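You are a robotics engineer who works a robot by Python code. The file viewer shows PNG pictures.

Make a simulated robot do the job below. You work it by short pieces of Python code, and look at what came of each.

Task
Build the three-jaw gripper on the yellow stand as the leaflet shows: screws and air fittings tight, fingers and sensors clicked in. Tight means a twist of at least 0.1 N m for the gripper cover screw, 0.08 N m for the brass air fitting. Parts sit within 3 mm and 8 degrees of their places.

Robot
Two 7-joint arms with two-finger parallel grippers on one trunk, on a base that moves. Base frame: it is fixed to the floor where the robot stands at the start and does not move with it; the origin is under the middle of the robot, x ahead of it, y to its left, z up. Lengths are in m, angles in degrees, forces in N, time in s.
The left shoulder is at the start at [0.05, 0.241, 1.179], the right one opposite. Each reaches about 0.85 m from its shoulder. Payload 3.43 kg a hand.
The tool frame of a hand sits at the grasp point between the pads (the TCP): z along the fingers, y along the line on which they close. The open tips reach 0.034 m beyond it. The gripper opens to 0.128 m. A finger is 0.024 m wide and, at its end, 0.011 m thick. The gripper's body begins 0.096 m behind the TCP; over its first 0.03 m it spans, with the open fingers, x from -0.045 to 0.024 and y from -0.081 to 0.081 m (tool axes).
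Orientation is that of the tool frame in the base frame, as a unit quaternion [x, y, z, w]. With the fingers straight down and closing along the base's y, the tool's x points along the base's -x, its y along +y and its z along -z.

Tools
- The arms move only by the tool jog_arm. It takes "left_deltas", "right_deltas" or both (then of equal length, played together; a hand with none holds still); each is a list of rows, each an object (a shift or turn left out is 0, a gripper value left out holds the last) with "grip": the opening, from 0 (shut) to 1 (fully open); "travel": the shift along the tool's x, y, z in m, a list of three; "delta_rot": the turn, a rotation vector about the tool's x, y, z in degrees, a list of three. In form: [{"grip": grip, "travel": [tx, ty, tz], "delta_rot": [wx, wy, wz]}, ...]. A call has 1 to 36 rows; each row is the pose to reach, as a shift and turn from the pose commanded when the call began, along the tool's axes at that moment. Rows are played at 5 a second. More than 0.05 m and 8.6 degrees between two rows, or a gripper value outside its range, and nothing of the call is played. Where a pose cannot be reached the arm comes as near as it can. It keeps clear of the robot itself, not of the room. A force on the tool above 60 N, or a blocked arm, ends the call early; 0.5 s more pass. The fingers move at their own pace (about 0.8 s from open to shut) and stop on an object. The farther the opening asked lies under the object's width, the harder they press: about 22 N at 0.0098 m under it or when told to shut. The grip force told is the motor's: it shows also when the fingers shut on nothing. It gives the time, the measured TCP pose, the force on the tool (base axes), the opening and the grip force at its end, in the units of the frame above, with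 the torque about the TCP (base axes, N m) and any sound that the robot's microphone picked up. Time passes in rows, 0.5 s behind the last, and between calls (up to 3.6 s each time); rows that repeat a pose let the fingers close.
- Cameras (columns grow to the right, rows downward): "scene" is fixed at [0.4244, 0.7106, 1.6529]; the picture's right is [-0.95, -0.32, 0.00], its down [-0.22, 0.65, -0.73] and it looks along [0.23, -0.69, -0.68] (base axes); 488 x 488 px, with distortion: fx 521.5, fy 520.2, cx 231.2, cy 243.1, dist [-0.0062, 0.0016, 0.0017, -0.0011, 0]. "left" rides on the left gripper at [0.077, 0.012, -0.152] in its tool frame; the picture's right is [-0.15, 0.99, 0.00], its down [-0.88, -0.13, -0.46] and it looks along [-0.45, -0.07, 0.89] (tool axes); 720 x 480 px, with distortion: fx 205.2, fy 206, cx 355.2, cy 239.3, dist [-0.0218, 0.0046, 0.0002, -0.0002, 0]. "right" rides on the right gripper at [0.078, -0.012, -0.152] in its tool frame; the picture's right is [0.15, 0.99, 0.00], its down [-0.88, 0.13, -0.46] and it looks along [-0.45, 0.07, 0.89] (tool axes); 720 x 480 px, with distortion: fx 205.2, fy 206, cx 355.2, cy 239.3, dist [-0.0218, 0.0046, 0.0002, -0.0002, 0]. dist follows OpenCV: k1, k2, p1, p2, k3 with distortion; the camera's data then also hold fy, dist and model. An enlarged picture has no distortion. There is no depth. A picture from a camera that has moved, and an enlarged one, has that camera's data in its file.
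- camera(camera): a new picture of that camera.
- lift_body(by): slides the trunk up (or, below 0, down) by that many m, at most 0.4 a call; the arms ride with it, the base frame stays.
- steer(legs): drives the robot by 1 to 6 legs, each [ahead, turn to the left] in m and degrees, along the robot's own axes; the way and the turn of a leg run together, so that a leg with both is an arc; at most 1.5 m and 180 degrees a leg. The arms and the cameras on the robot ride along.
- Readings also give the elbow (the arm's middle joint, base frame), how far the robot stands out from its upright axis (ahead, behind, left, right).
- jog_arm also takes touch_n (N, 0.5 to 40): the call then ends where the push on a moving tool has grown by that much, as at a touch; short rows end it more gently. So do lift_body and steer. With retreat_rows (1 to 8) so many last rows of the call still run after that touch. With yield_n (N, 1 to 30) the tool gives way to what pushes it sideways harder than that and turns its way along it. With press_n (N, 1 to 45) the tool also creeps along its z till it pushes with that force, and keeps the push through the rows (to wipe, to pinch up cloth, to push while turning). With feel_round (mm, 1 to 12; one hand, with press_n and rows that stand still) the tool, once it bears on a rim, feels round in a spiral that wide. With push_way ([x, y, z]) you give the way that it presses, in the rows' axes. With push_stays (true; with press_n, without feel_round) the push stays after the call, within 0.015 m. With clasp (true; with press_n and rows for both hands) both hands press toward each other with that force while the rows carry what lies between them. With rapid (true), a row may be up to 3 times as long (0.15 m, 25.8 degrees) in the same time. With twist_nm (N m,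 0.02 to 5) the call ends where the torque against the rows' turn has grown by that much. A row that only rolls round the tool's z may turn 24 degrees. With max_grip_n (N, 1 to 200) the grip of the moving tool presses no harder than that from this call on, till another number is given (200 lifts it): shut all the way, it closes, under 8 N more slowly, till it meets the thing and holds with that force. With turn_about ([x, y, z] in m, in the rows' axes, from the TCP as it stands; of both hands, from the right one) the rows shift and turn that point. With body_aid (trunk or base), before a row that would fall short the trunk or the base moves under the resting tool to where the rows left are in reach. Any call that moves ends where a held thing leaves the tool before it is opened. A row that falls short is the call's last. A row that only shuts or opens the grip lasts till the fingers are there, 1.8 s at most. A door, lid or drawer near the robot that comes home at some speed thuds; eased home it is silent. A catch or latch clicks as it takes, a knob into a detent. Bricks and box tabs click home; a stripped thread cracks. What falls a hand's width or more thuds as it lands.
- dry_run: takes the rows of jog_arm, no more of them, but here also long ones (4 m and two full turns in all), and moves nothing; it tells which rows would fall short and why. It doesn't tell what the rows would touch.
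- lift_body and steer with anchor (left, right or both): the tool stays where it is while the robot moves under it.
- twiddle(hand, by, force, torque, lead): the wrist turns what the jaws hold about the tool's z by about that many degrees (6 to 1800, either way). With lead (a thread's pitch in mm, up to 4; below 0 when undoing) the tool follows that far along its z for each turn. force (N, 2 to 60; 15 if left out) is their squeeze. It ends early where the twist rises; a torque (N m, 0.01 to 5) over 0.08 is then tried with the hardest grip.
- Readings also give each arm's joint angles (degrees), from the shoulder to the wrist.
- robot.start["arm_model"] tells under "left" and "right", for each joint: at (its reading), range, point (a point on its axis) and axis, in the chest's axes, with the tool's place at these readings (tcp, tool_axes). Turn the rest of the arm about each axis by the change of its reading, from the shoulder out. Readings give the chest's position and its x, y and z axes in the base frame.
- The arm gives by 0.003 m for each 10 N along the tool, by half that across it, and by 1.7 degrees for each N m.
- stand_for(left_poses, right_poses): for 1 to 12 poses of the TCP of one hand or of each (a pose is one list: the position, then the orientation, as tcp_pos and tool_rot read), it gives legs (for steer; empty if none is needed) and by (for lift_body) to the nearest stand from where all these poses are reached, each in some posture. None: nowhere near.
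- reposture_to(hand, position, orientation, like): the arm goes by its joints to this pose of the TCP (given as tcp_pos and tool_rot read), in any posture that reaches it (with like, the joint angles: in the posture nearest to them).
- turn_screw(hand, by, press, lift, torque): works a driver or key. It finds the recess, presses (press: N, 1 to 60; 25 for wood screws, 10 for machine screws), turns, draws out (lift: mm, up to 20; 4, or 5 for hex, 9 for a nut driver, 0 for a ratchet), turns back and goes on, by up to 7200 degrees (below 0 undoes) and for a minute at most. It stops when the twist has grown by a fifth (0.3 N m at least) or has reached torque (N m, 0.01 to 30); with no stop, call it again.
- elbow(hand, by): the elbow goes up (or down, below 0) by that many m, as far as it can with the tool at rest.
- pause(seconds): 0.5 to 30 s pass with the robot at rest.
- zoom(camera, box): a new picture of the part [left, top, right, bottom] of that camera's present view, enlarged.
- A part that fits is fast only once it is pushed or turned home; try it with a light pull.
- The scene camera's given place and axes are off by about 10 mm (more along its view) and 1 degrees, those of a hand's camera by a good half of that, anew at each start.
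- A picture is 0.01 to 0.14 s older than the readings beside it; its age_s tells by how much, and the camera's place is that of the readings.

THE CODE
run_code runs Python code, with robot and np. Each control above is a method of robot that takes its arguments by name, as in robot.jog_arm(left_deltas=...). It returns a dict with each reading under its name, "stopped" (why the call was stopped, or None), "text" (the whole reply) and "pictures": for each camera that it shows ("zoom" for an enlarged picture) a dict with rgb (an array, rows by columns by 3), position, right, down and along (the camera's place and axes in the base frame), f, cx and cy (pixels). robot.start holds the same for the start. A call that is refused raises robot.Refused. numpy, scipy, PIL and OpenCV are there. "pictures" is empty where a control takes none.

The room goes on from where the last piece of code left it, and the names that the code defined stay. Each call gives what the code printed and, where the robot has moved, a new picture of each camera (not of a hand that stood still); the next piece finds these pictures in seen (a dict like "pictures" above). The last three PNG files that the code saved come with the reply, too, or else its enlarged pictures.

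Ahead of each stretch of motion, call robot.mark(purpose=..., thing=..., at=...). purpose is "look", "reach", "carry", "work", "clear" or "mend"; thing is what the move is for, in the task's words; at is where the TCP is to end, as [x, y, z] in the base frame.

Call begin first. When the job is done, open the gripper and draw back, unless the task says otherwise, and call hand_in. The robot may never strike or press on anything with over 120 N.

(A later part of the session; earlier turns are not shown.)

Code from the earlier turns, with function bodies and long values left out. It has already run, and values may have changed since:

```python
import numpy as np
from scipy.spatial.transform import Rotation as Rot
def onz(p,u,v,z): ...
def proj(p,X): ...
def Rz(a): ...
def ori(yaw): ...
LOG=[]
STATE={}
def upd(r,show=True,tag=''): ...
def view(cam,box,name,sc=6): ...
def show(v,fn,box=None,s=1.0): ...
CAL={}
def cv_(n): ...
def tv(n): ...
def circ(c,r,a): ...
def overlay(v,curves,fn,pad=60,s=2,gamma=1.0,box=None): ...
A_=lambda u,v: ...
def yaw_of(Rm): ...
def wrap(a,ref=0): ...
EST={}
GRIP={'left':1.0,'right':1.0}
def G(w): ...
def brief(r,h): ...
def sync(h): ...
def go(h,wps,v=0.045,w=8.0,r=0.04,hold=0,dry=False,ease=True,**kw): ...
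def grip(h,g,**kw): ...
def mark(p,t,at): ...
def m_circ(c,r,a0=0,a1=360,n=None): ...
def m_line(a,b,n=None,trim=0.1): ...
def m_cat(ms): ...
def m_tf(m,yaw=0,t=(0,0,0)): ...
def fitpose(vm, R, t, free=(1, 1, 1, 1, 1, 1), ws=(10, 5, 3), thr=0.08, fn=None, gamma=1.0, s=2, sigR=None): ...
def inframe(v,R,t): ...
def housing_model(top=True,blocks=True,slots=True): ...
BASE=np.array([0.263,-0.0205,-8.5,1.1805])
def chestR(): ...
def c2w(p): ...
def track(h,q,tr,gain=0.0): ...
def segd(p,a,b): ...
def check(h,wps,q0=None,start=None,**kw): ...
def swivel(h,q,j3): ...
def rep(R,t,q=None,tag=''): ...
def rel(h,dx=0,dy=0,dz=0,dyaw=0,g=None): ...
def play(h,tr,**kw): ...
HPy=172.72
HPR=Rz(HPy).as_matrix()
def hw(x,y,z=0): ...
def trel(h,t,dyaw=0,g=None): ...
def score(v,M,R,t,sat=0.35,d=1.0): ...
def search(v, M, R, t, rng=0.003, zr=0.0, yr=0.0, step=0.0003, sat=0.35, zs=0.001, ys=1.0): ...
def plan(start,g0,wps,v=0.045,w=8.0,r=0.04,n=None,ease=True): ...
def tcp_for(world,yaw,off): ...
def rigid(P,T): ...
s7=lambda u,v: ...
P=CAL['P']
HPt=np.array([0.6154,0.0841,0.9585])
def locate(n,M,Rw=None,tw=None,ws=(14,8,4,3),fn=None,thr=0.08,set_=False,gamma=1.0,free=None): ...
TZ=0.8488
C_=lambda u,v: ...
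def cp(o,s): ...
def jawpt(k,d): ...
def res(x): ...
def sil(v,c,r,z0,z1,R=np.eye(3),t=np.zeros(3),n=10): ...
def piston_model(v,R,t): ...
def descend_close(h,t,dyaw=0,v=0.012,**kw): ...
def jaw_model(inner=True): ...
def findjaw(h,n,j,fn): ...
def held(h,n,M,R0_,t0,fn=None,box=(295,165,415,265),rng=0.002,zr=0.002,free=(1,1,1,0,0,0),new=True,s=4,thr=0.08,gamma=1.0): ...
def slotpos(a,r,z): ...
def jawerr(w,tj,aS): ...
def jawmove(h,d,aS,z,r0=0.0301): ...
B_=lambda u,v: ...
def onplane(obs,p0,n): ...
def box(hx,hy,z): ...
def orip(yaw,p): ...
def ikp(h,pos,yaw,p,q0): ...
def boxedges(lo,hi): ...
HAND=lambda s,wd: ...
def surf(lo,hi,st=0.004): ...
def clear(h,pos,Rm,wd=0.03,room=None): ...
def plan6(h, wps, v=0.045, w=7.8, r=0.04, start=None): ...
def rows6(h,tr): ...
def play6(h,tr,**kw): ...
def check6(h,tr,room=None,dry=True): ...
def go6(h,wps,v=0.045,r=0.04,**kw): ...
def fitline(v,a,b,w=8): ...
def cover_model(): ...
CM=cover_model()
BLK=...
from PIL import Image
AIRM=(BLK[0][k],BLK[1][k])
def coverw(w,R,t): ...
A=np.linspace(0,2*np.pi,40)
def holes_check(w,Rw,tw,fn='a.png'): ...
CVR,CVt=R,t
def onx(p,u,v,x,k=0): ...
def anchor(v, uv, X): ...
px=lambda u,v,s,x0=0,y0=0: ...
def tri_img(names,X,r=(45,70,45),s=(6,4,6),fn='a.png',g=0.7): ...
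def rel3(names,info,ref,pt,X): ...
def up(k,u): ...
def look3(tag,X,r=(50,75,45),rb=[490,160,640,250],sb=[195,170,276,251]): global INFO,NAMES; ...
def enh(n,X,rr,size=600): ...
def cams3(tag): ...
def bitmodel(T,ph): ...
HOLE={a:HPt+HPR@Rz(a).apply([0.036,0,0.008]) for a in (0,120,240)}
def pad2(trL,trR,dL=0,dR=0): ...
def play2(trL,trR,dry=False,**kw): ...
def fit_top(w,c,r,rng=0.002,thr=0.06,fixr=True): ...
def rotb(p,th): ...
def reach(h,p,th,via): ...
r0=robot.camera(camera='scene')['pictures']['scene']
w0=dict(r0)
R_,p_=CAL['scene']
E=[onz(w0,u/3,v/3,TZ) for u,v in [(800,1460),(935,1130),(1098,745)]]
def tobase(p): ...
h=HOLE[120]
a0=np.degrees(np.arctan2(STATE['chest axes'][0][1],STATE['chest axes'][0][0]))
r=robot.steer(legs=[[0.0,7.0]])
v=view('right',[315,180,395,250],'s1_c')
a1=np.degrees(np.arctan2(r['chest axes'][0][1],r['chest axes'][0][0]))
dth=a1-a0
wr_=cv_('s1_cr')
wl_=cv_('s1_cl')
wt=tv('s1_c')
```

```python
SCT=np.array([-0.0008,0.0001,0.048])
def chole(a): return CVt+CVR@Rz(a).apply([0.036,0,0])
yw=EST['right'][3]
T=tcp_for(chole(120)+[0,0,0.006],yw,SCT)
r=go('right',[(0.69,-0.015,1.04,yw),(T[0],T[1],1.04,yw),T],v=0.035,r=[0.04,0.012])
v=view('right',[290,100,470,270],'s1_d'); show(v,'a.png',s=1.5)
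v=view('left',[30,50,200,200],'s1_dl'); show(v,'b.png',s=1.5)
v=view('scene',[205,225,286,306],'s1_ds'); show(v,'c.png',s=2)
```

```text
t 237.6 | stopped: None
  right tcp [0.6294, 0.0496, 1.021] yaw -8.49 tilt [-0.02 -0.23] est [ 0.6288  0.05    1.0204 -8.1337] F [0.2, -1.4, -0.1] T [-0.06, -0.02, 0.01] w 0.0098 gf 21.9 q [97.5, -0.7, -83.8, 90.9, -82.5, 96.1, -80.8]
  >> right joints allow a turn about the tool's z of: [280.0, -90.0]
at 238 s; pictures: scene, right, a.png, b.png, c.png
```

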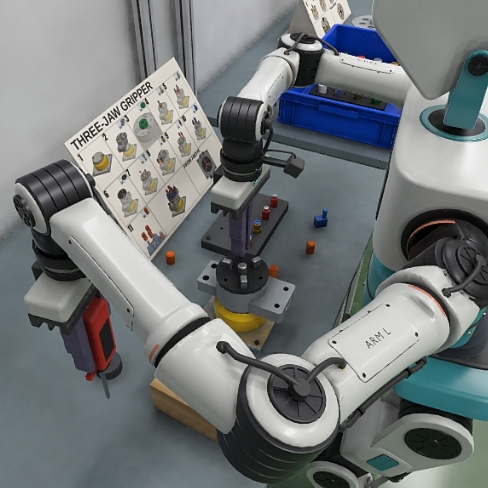

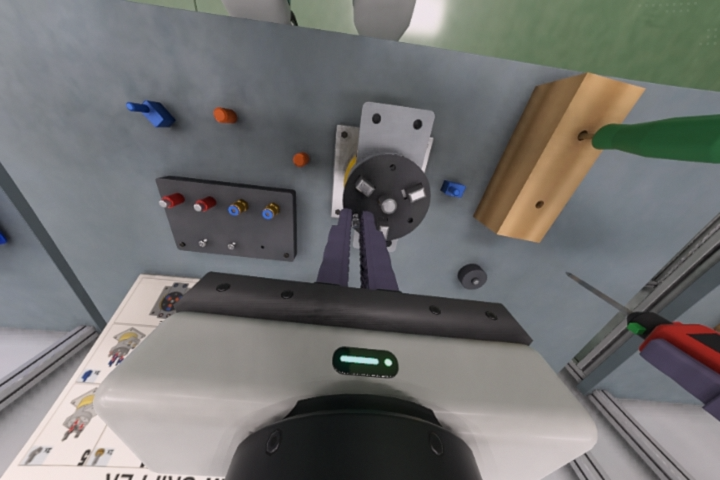

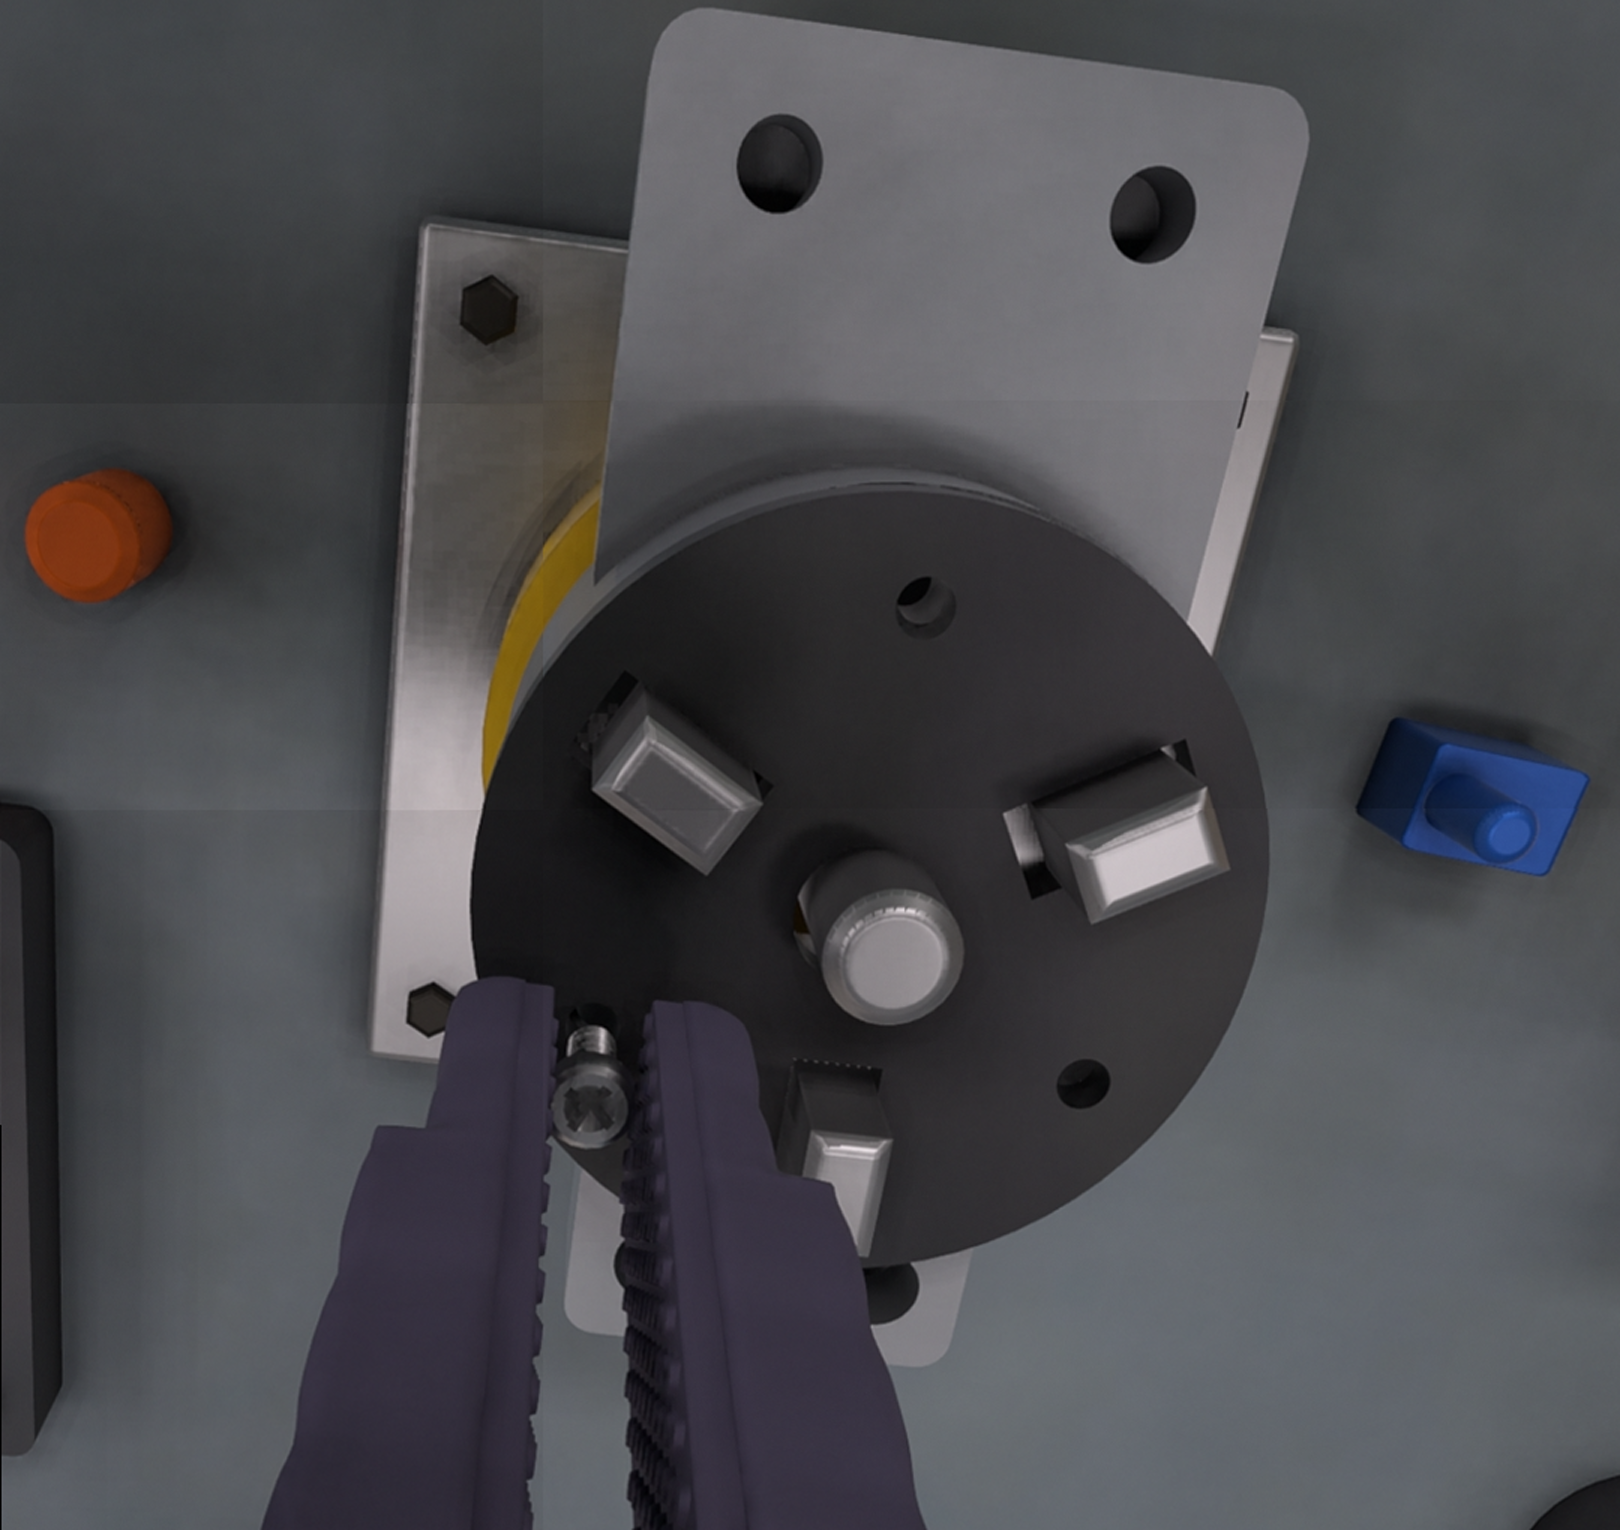

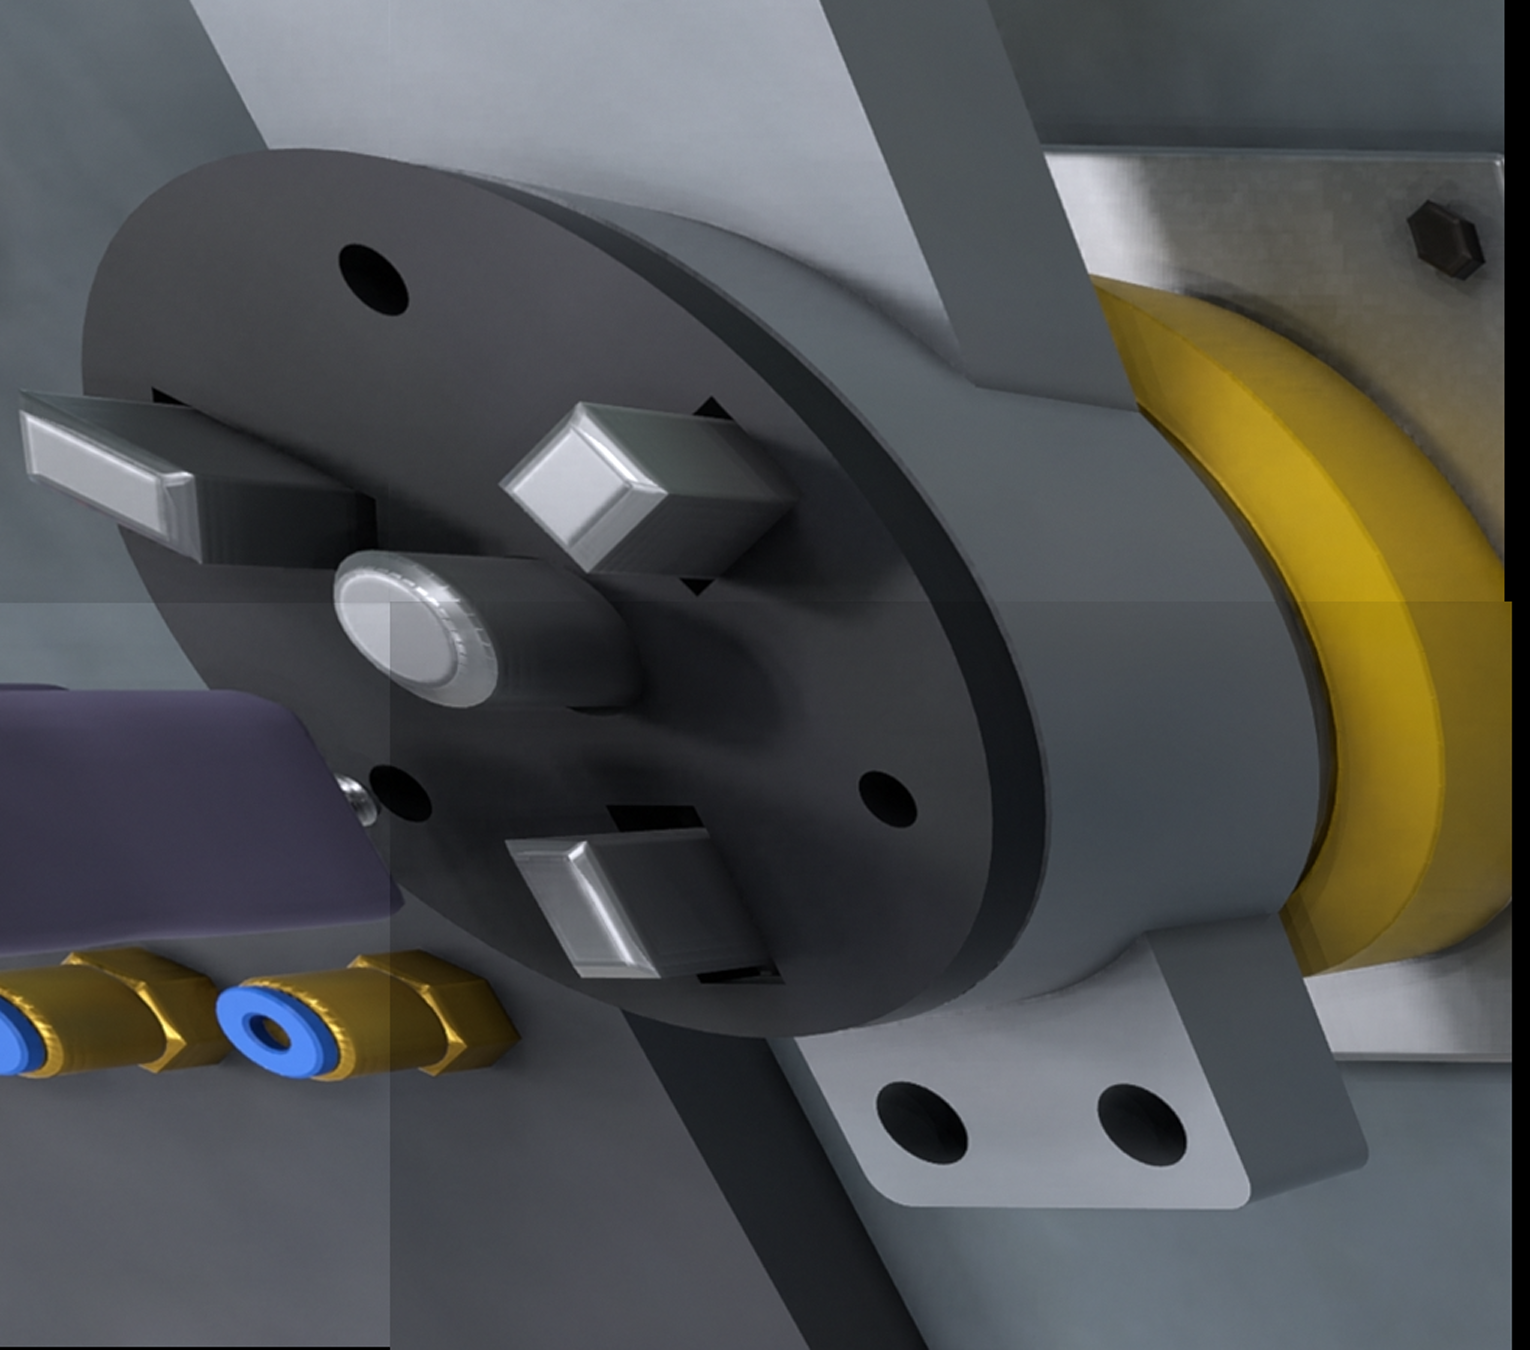

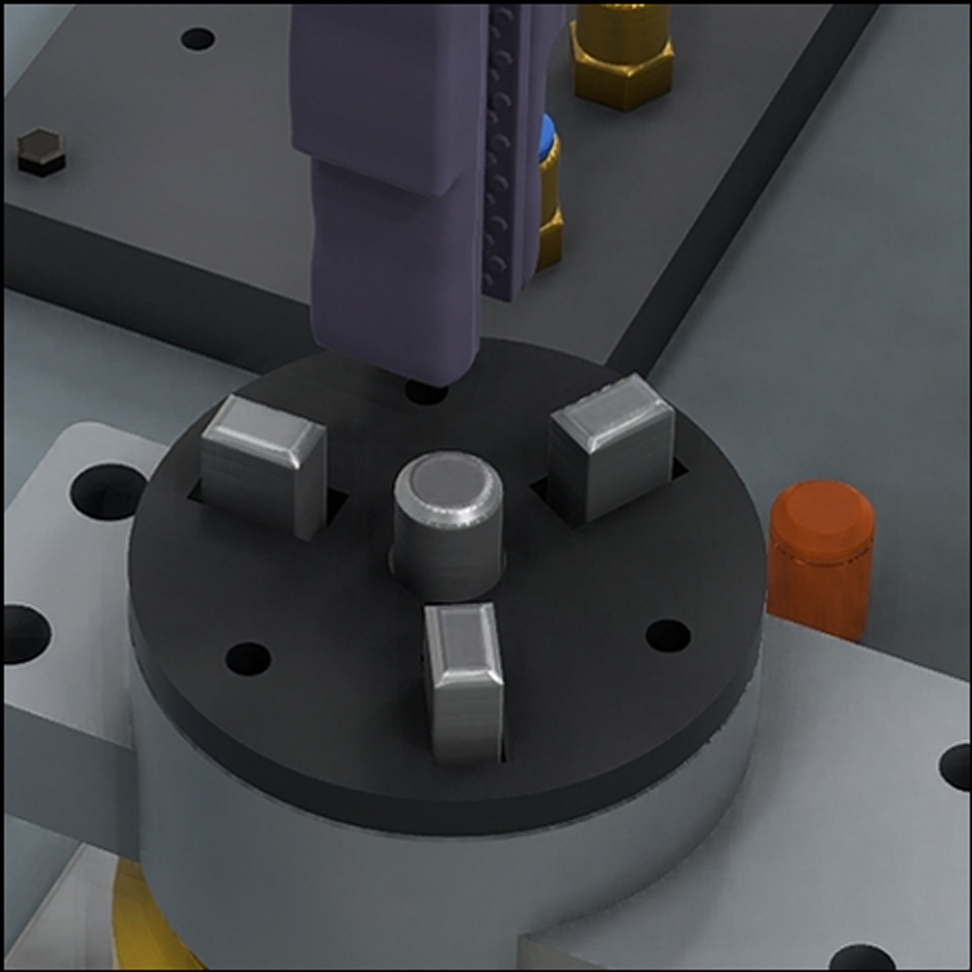

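```python
CMv=None
def cover_fit(w,set_=True,fn=None):
    global CVR,CVt
    R,t,s=search(w,CM,CVR,CVt,rng=0.0016,step=0.0002); R,t,q=fitpose([(w,CM)],R,np.r_[t[:2],0.9665],free=(1,1,0,0,0,1),ws=(4,3),fn=fn,s=1.5,gamma=0.6,thr=0.05)
    print('cover offset',((t-HPt)*1000).round(2),'yaw %.2f'%(np.degrees(np.arctan2(R[1,0],R[0,0]))-HPy),q)
    if set_: CVR,CVt=R,t
def left_anchor(n):
    v=cv_(n); M=m_cat([BLK]); M=(M[0][M[0][:,0]<0],M[1][M[0][:,0]<0])
    R,t,s=search(v,M,HPR,HPt,rng=0.003,step=0.0004); R,t,q=fitpose([(v,M)],R,t,free=(1,1,0,0,0,0),ws=(5,3))
    w=dict(v); w['position']=v['position']+(HPt-t); return w
def screw_report(n,nl,a,sct=None):
    sct=SCT if sct is None else sct
    w=locate(n,AIRM,free=(1,1,1,0,0,1),set_=True); cover_fit(w)
    tip=w['pt']+w['Rt']@sct; ax=w['Rt'][:,2]
    print('tip - cover hole',((tip-chole(a))*1000).round(2),'tip - thread',((tip-HOLE[a]+[0,0,0.008])*1000).round(2))
    cur=[circ(tip,0.0027,A),circ(chole(a),0.0033,A),circ(tip-ax*0.0186,0.004,A)]
    ims=[]
    for ww in ([w]+([left_anchor(nl)] if nl else [])):
        u=proj(ww,chole(a)+[0,0,0.006]).astype(int); ims.append(overlay(ww,cur,None,s=5,gamma=0.55,box=[u[0]-80,u[1]-80,u[0]+80,u[1]+80]))
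    Image.fromarray(np.hstack(ims)).save('a.png'); return w,tip
w,tip=screw_report('s1_d','s1_dl',120)
```

```text
located right [ 0.6295  0.0502  1.0191 -8.4122] tilt [ 0.19 -0.25] vs est [ 0.66  0.17 -1.25 -0.28] vs reading [-0.14 -0.29 -1.07] (0.19, 106, 108)
cover offset [ 0.17 -0.86  8.  ] yaw 0.33 (0.48, 236, 348)
tip - cover hole [ 0.76 -0.18  4.71] tip - thread [ 1.12 -0.96 12.62]
at 238 s; pictures: a.png
```

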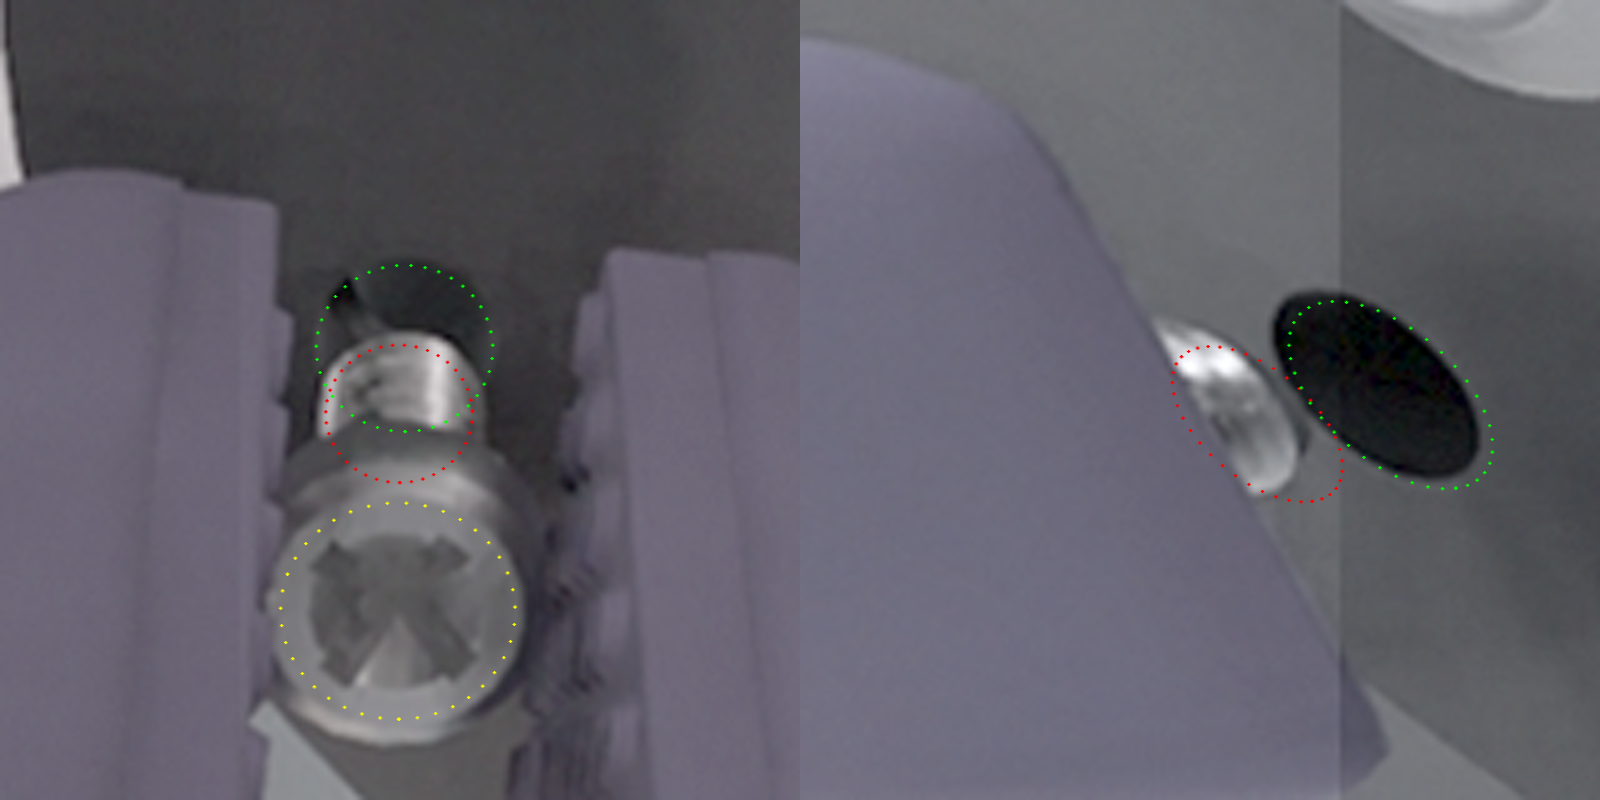

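```python
r=go('right',[rel('right',-0.0006,0.0005,-0.004),rel('right',-0.0007,0.0009,-0.016)],v=0.0015,r=0.001,touch_n=3)
view('right',[290,100,470,270],'s1_e')
w,tip=screw_report('s1_e',None,120)
```

```text
t 240.7 | stopped: stopped in row 12 (right hand): the force on the tool changed by as much as was asked; the commanded pose now lies on the row's line, as far along as the tool got
  right tcp [0.6287, 0.051, 1.004] yaw -8.49 tilt [-0.02 -0.23] est [ 0.6288  0.051   1.004  -8.4122] F [-1.1, -0.1, 0.7] T [0.01, 0.01, -0.01] w 0.0098 gf 22.3 q [96.1, -0.7, -85.1, 91.5, -83.8, 94.8, -80.5]
  >> right joints allow a turn about the tool's z of: [270.0, -90.0]
  >> stopped in row 12 (right hand): the force on the tool changed by as much as was asked; the commanded pose now lies on the row's line, as far along as the tool got
located right [ 0.6289  0.0513  1.0038 -8.1161] tilt [ 0.08 -0.24] vs est [ 0.12  0.27 -0.22  0.3 ] vs reading [-0.3   0.08 -0.41] (0.18, 108, 108)
cover offset [-0.07 -0.6   8.  ] yaw -0.04 (0.48, 200, 348)
tip - cover hole [  0.55   0.8  -10.62] tip - thread [ 0.45  0.19 -2.71]
at 241 s; pictures: scene, right, a.png
```

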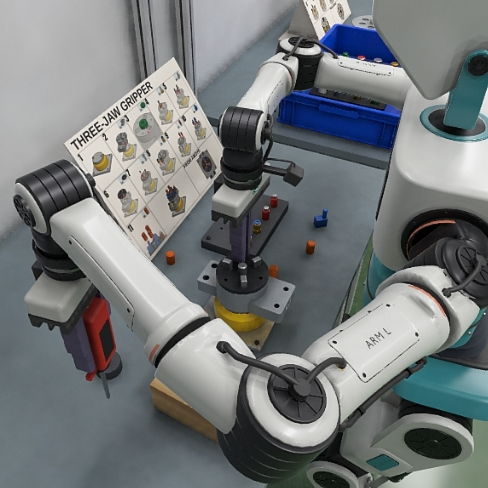

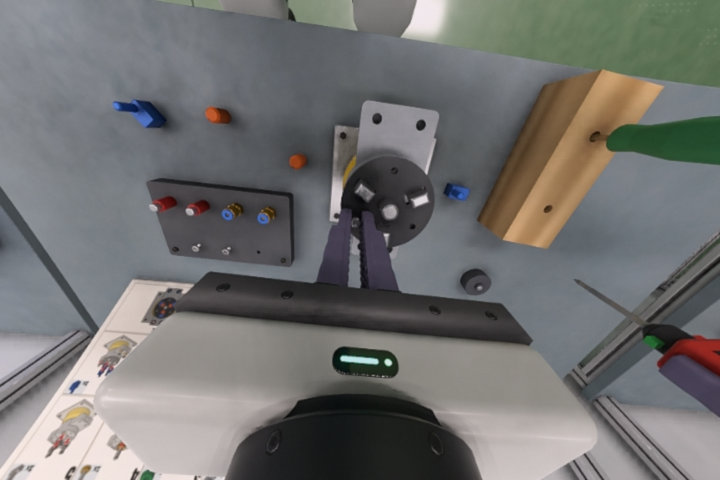

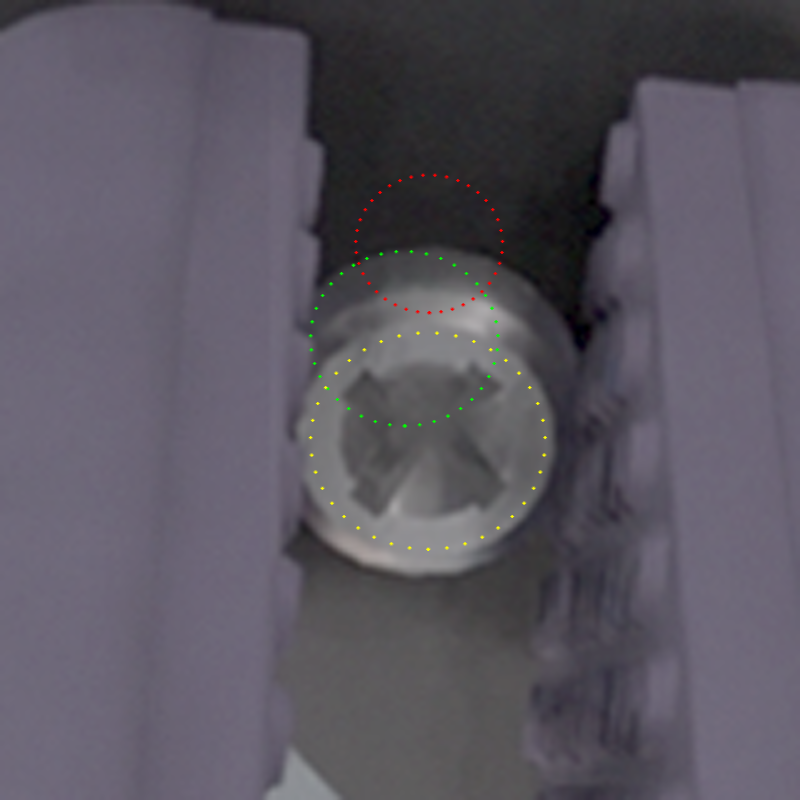

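```python
def roll(h,deg,off=(0,0,0),step=22.0,g=None,**kw):
    n=int(np.ceil(abs(deg)/step)); g=GRIP[h] if g is None else g
    rows=[dict(travel=[0.,0.,0.],delta_rot=[0.,0.,float(deg*(k+1)/n)],grip=float(g)) for k in range(n)]
    if np.hypot(off[0],off[1])>0: kw['turn_about']=[float(off[0]),float(off[1]),0.0]
    r=robot.jog_arm(**{h+'_deltas':rows},**kw); upd(r,False)
    y0=EST[h][3]; y1=wrap(yaw_of(Rot.from_quat(r[h+'_tool_rot']).as_matrix()),y0-deg if not r['stopped'] else y0-deg/2)
    o=np.array([off[0],off[1],0]); EST[h][:3]+=ori(y0).apply(o)-ori(y1).apply(o); EST[h][3]=y1; EST[h][2]=r[h+'_tcp_pos'][2]
    brief(r,h); return r
mark('work','gripper cover screw',(0.6289,0.0513,1.0035))
r=roll('right',154,SCT,press_n=3,twist_nm=0.15)
v=view('right',[290,140,430,280],'s1_f'); show(v,'a.png',s=2)
```

```text
t 242.8 | stopped: None
  right tcp [0.6298, 0.0524, 1.004] yaw -162.86 tilt [ 0.02 -0.11] est [   0.6304    0.0516    1.004  -162.8648] F [-2.5, -1.0, 2.0] T [-0.03, 0.11, -0.01] w 0.0097 gf 22.3 q [101.5, -0.6, -90.7, 91.1, -78.3, 89.1, 72.7]
  >> right joints allow a turn about the tool's z of: [100.0, -240.0]
at 243 s; pictures: scene, right, a.png
```

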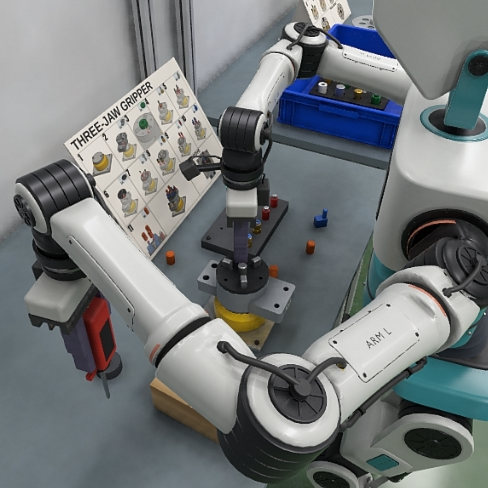

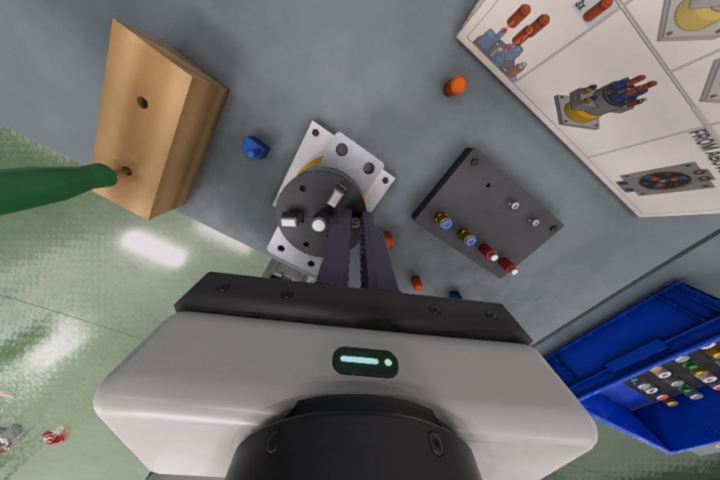

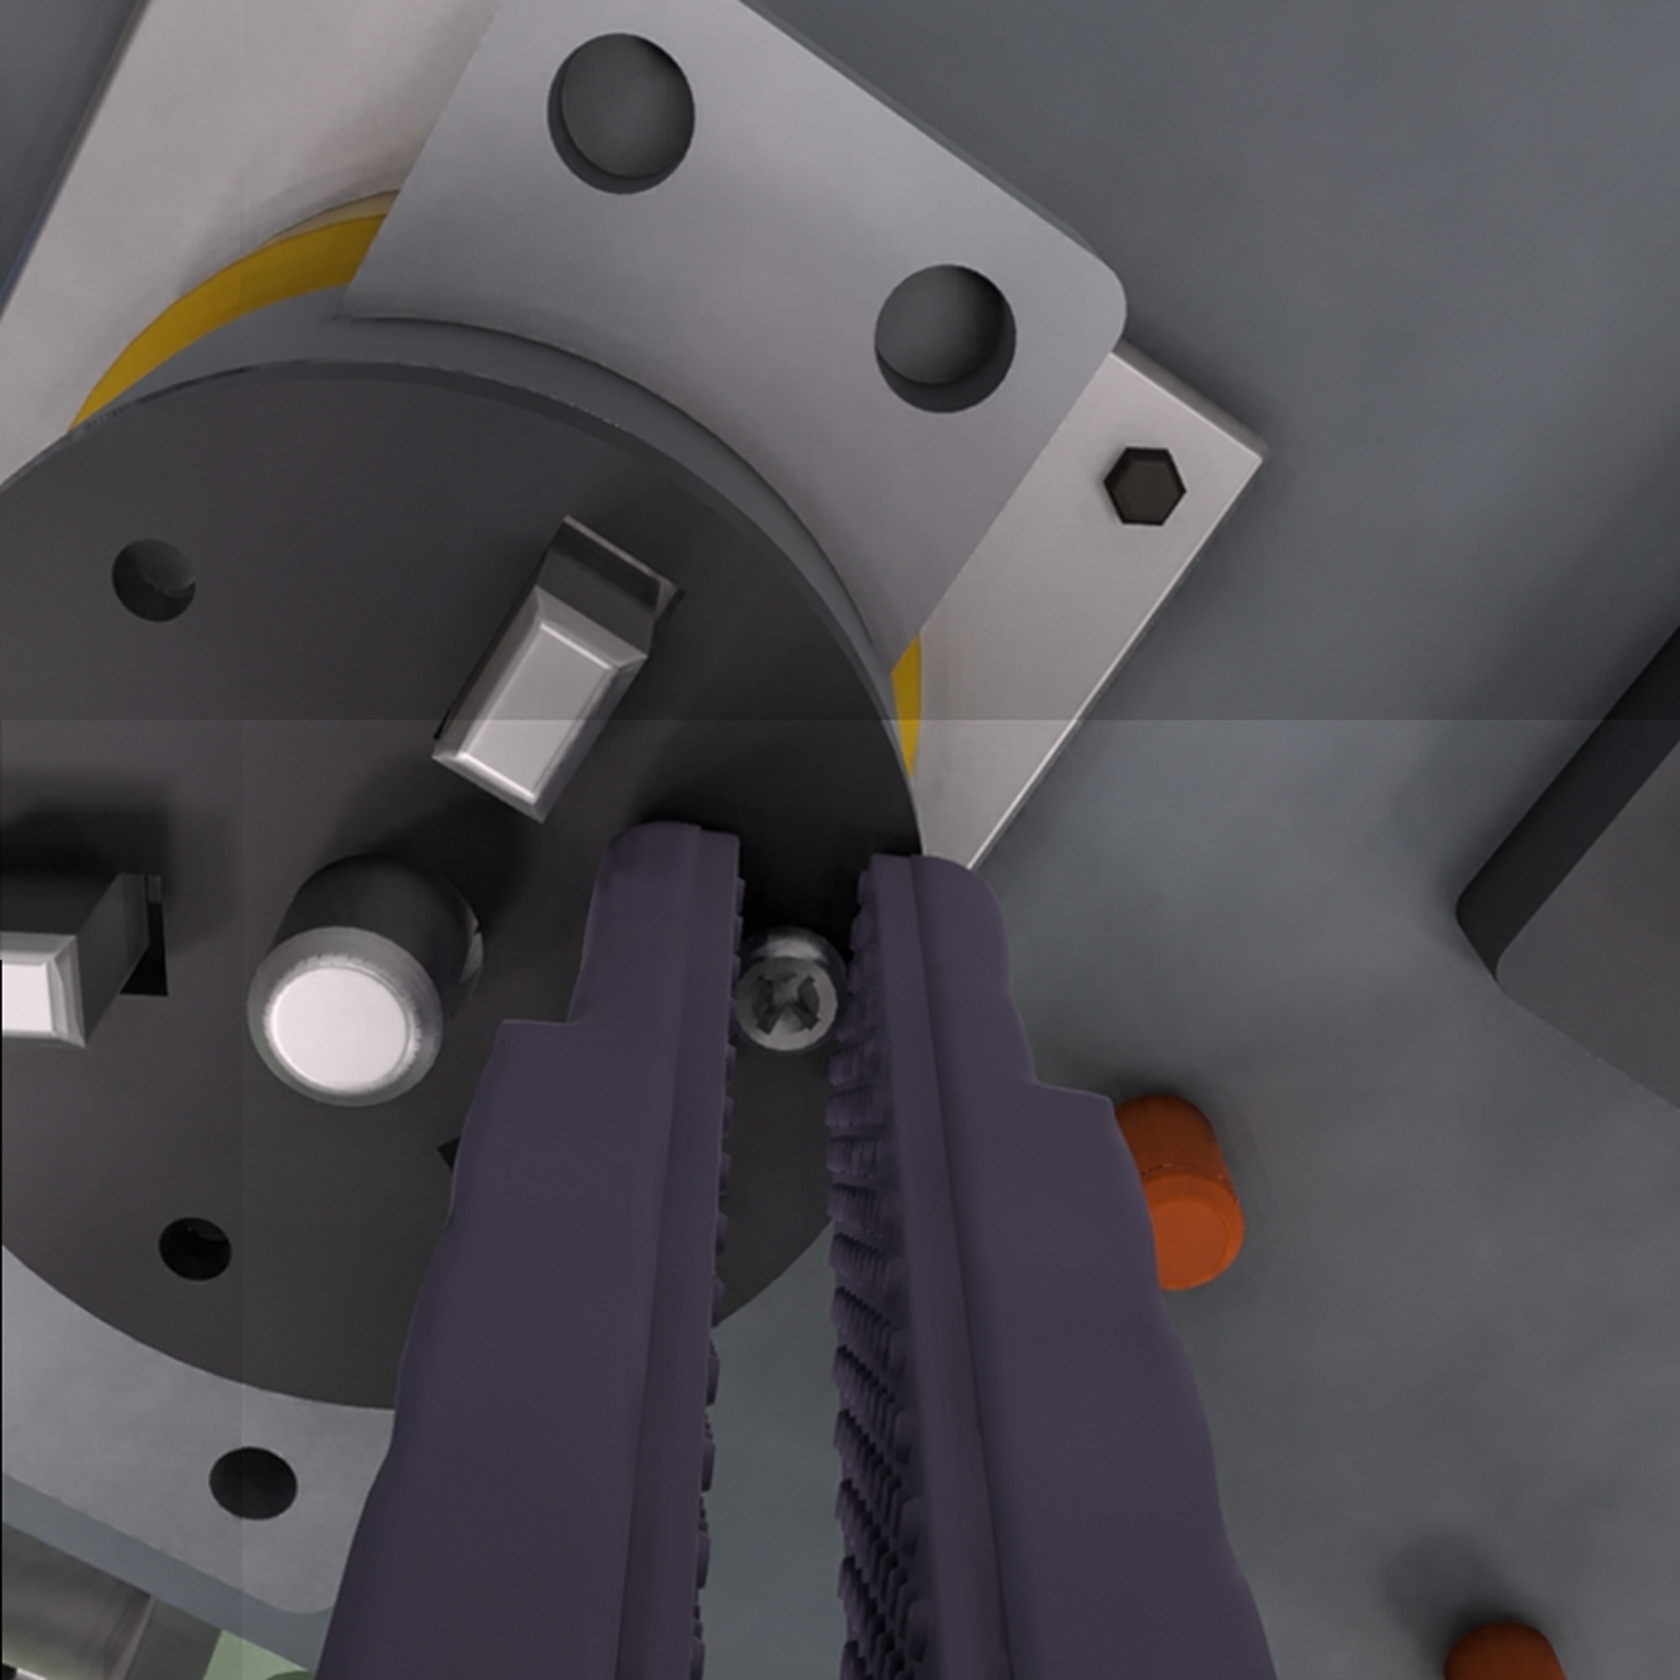

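```python
def to_tray(p,yaw,zh,wopen,wrel,zup=0.03,zc=None):
    h='right'; e=EST[h]
    tr0=np.array([np.r_[e,G(wrel)]]*2)
    zc=max(e[2]+zup,1.035) if zc is None else zc
    m=(0.35*e[0]+0.65*p[0],0.35*e[1]+0.65*p[1])
    tr=plan(e,G(wrel),[rel(h,dz=zup,g=G(wrel)),(m[0],m[1],zc-0.015,e[3]+0.7*(yaw-e[3]),G(wopen)),(p[0],p[1],zh+0.03,yaw,G(wopen)),(p[0],p[1],zh,yaw,G(wopen))],r=[0.01,0.05,0.015])
    return np.vstack([tr0,tr])
s2=P['scr2']
tr=to_tray(s2,-65,0.923,0.022,0.018); print(len(tr))
mark('reach','gripper cover screw',(s2[0],s2[1],0.911))
r=play('right',tr)
v=view('right',[295,150,415,250],'s2_a'); show(v,'a.png',s=2)
v=view('left',[30,50,200,200],'s2_al'); show(v,'b.png',[0,300,600,750],s=2.5)
v=view('scene',[205,225,286,306],'s2_as'); show(v,'c.png',s=2)
```

```text
20
t 247.6 | stopped: None
  right tcp [0.72, -0.165, 0.9242] yaw -64.68 tilt [-0.12 -0.19] est [  0.719   -0.1655   0.923  -65.    ] F [0.1, 0.1, 1.0] T [0.01, 0.01, 0.0] w 0.0208 gf 0.1 q [87.8, 33.7, -90.8, 99.3, -92.2, 88.4, -51.4]
  >> right joints allow a turn about the tool's z of: [220.0, -120.0]
at 248 s; pictures: scene, right, a.png, b.png, c.png
```

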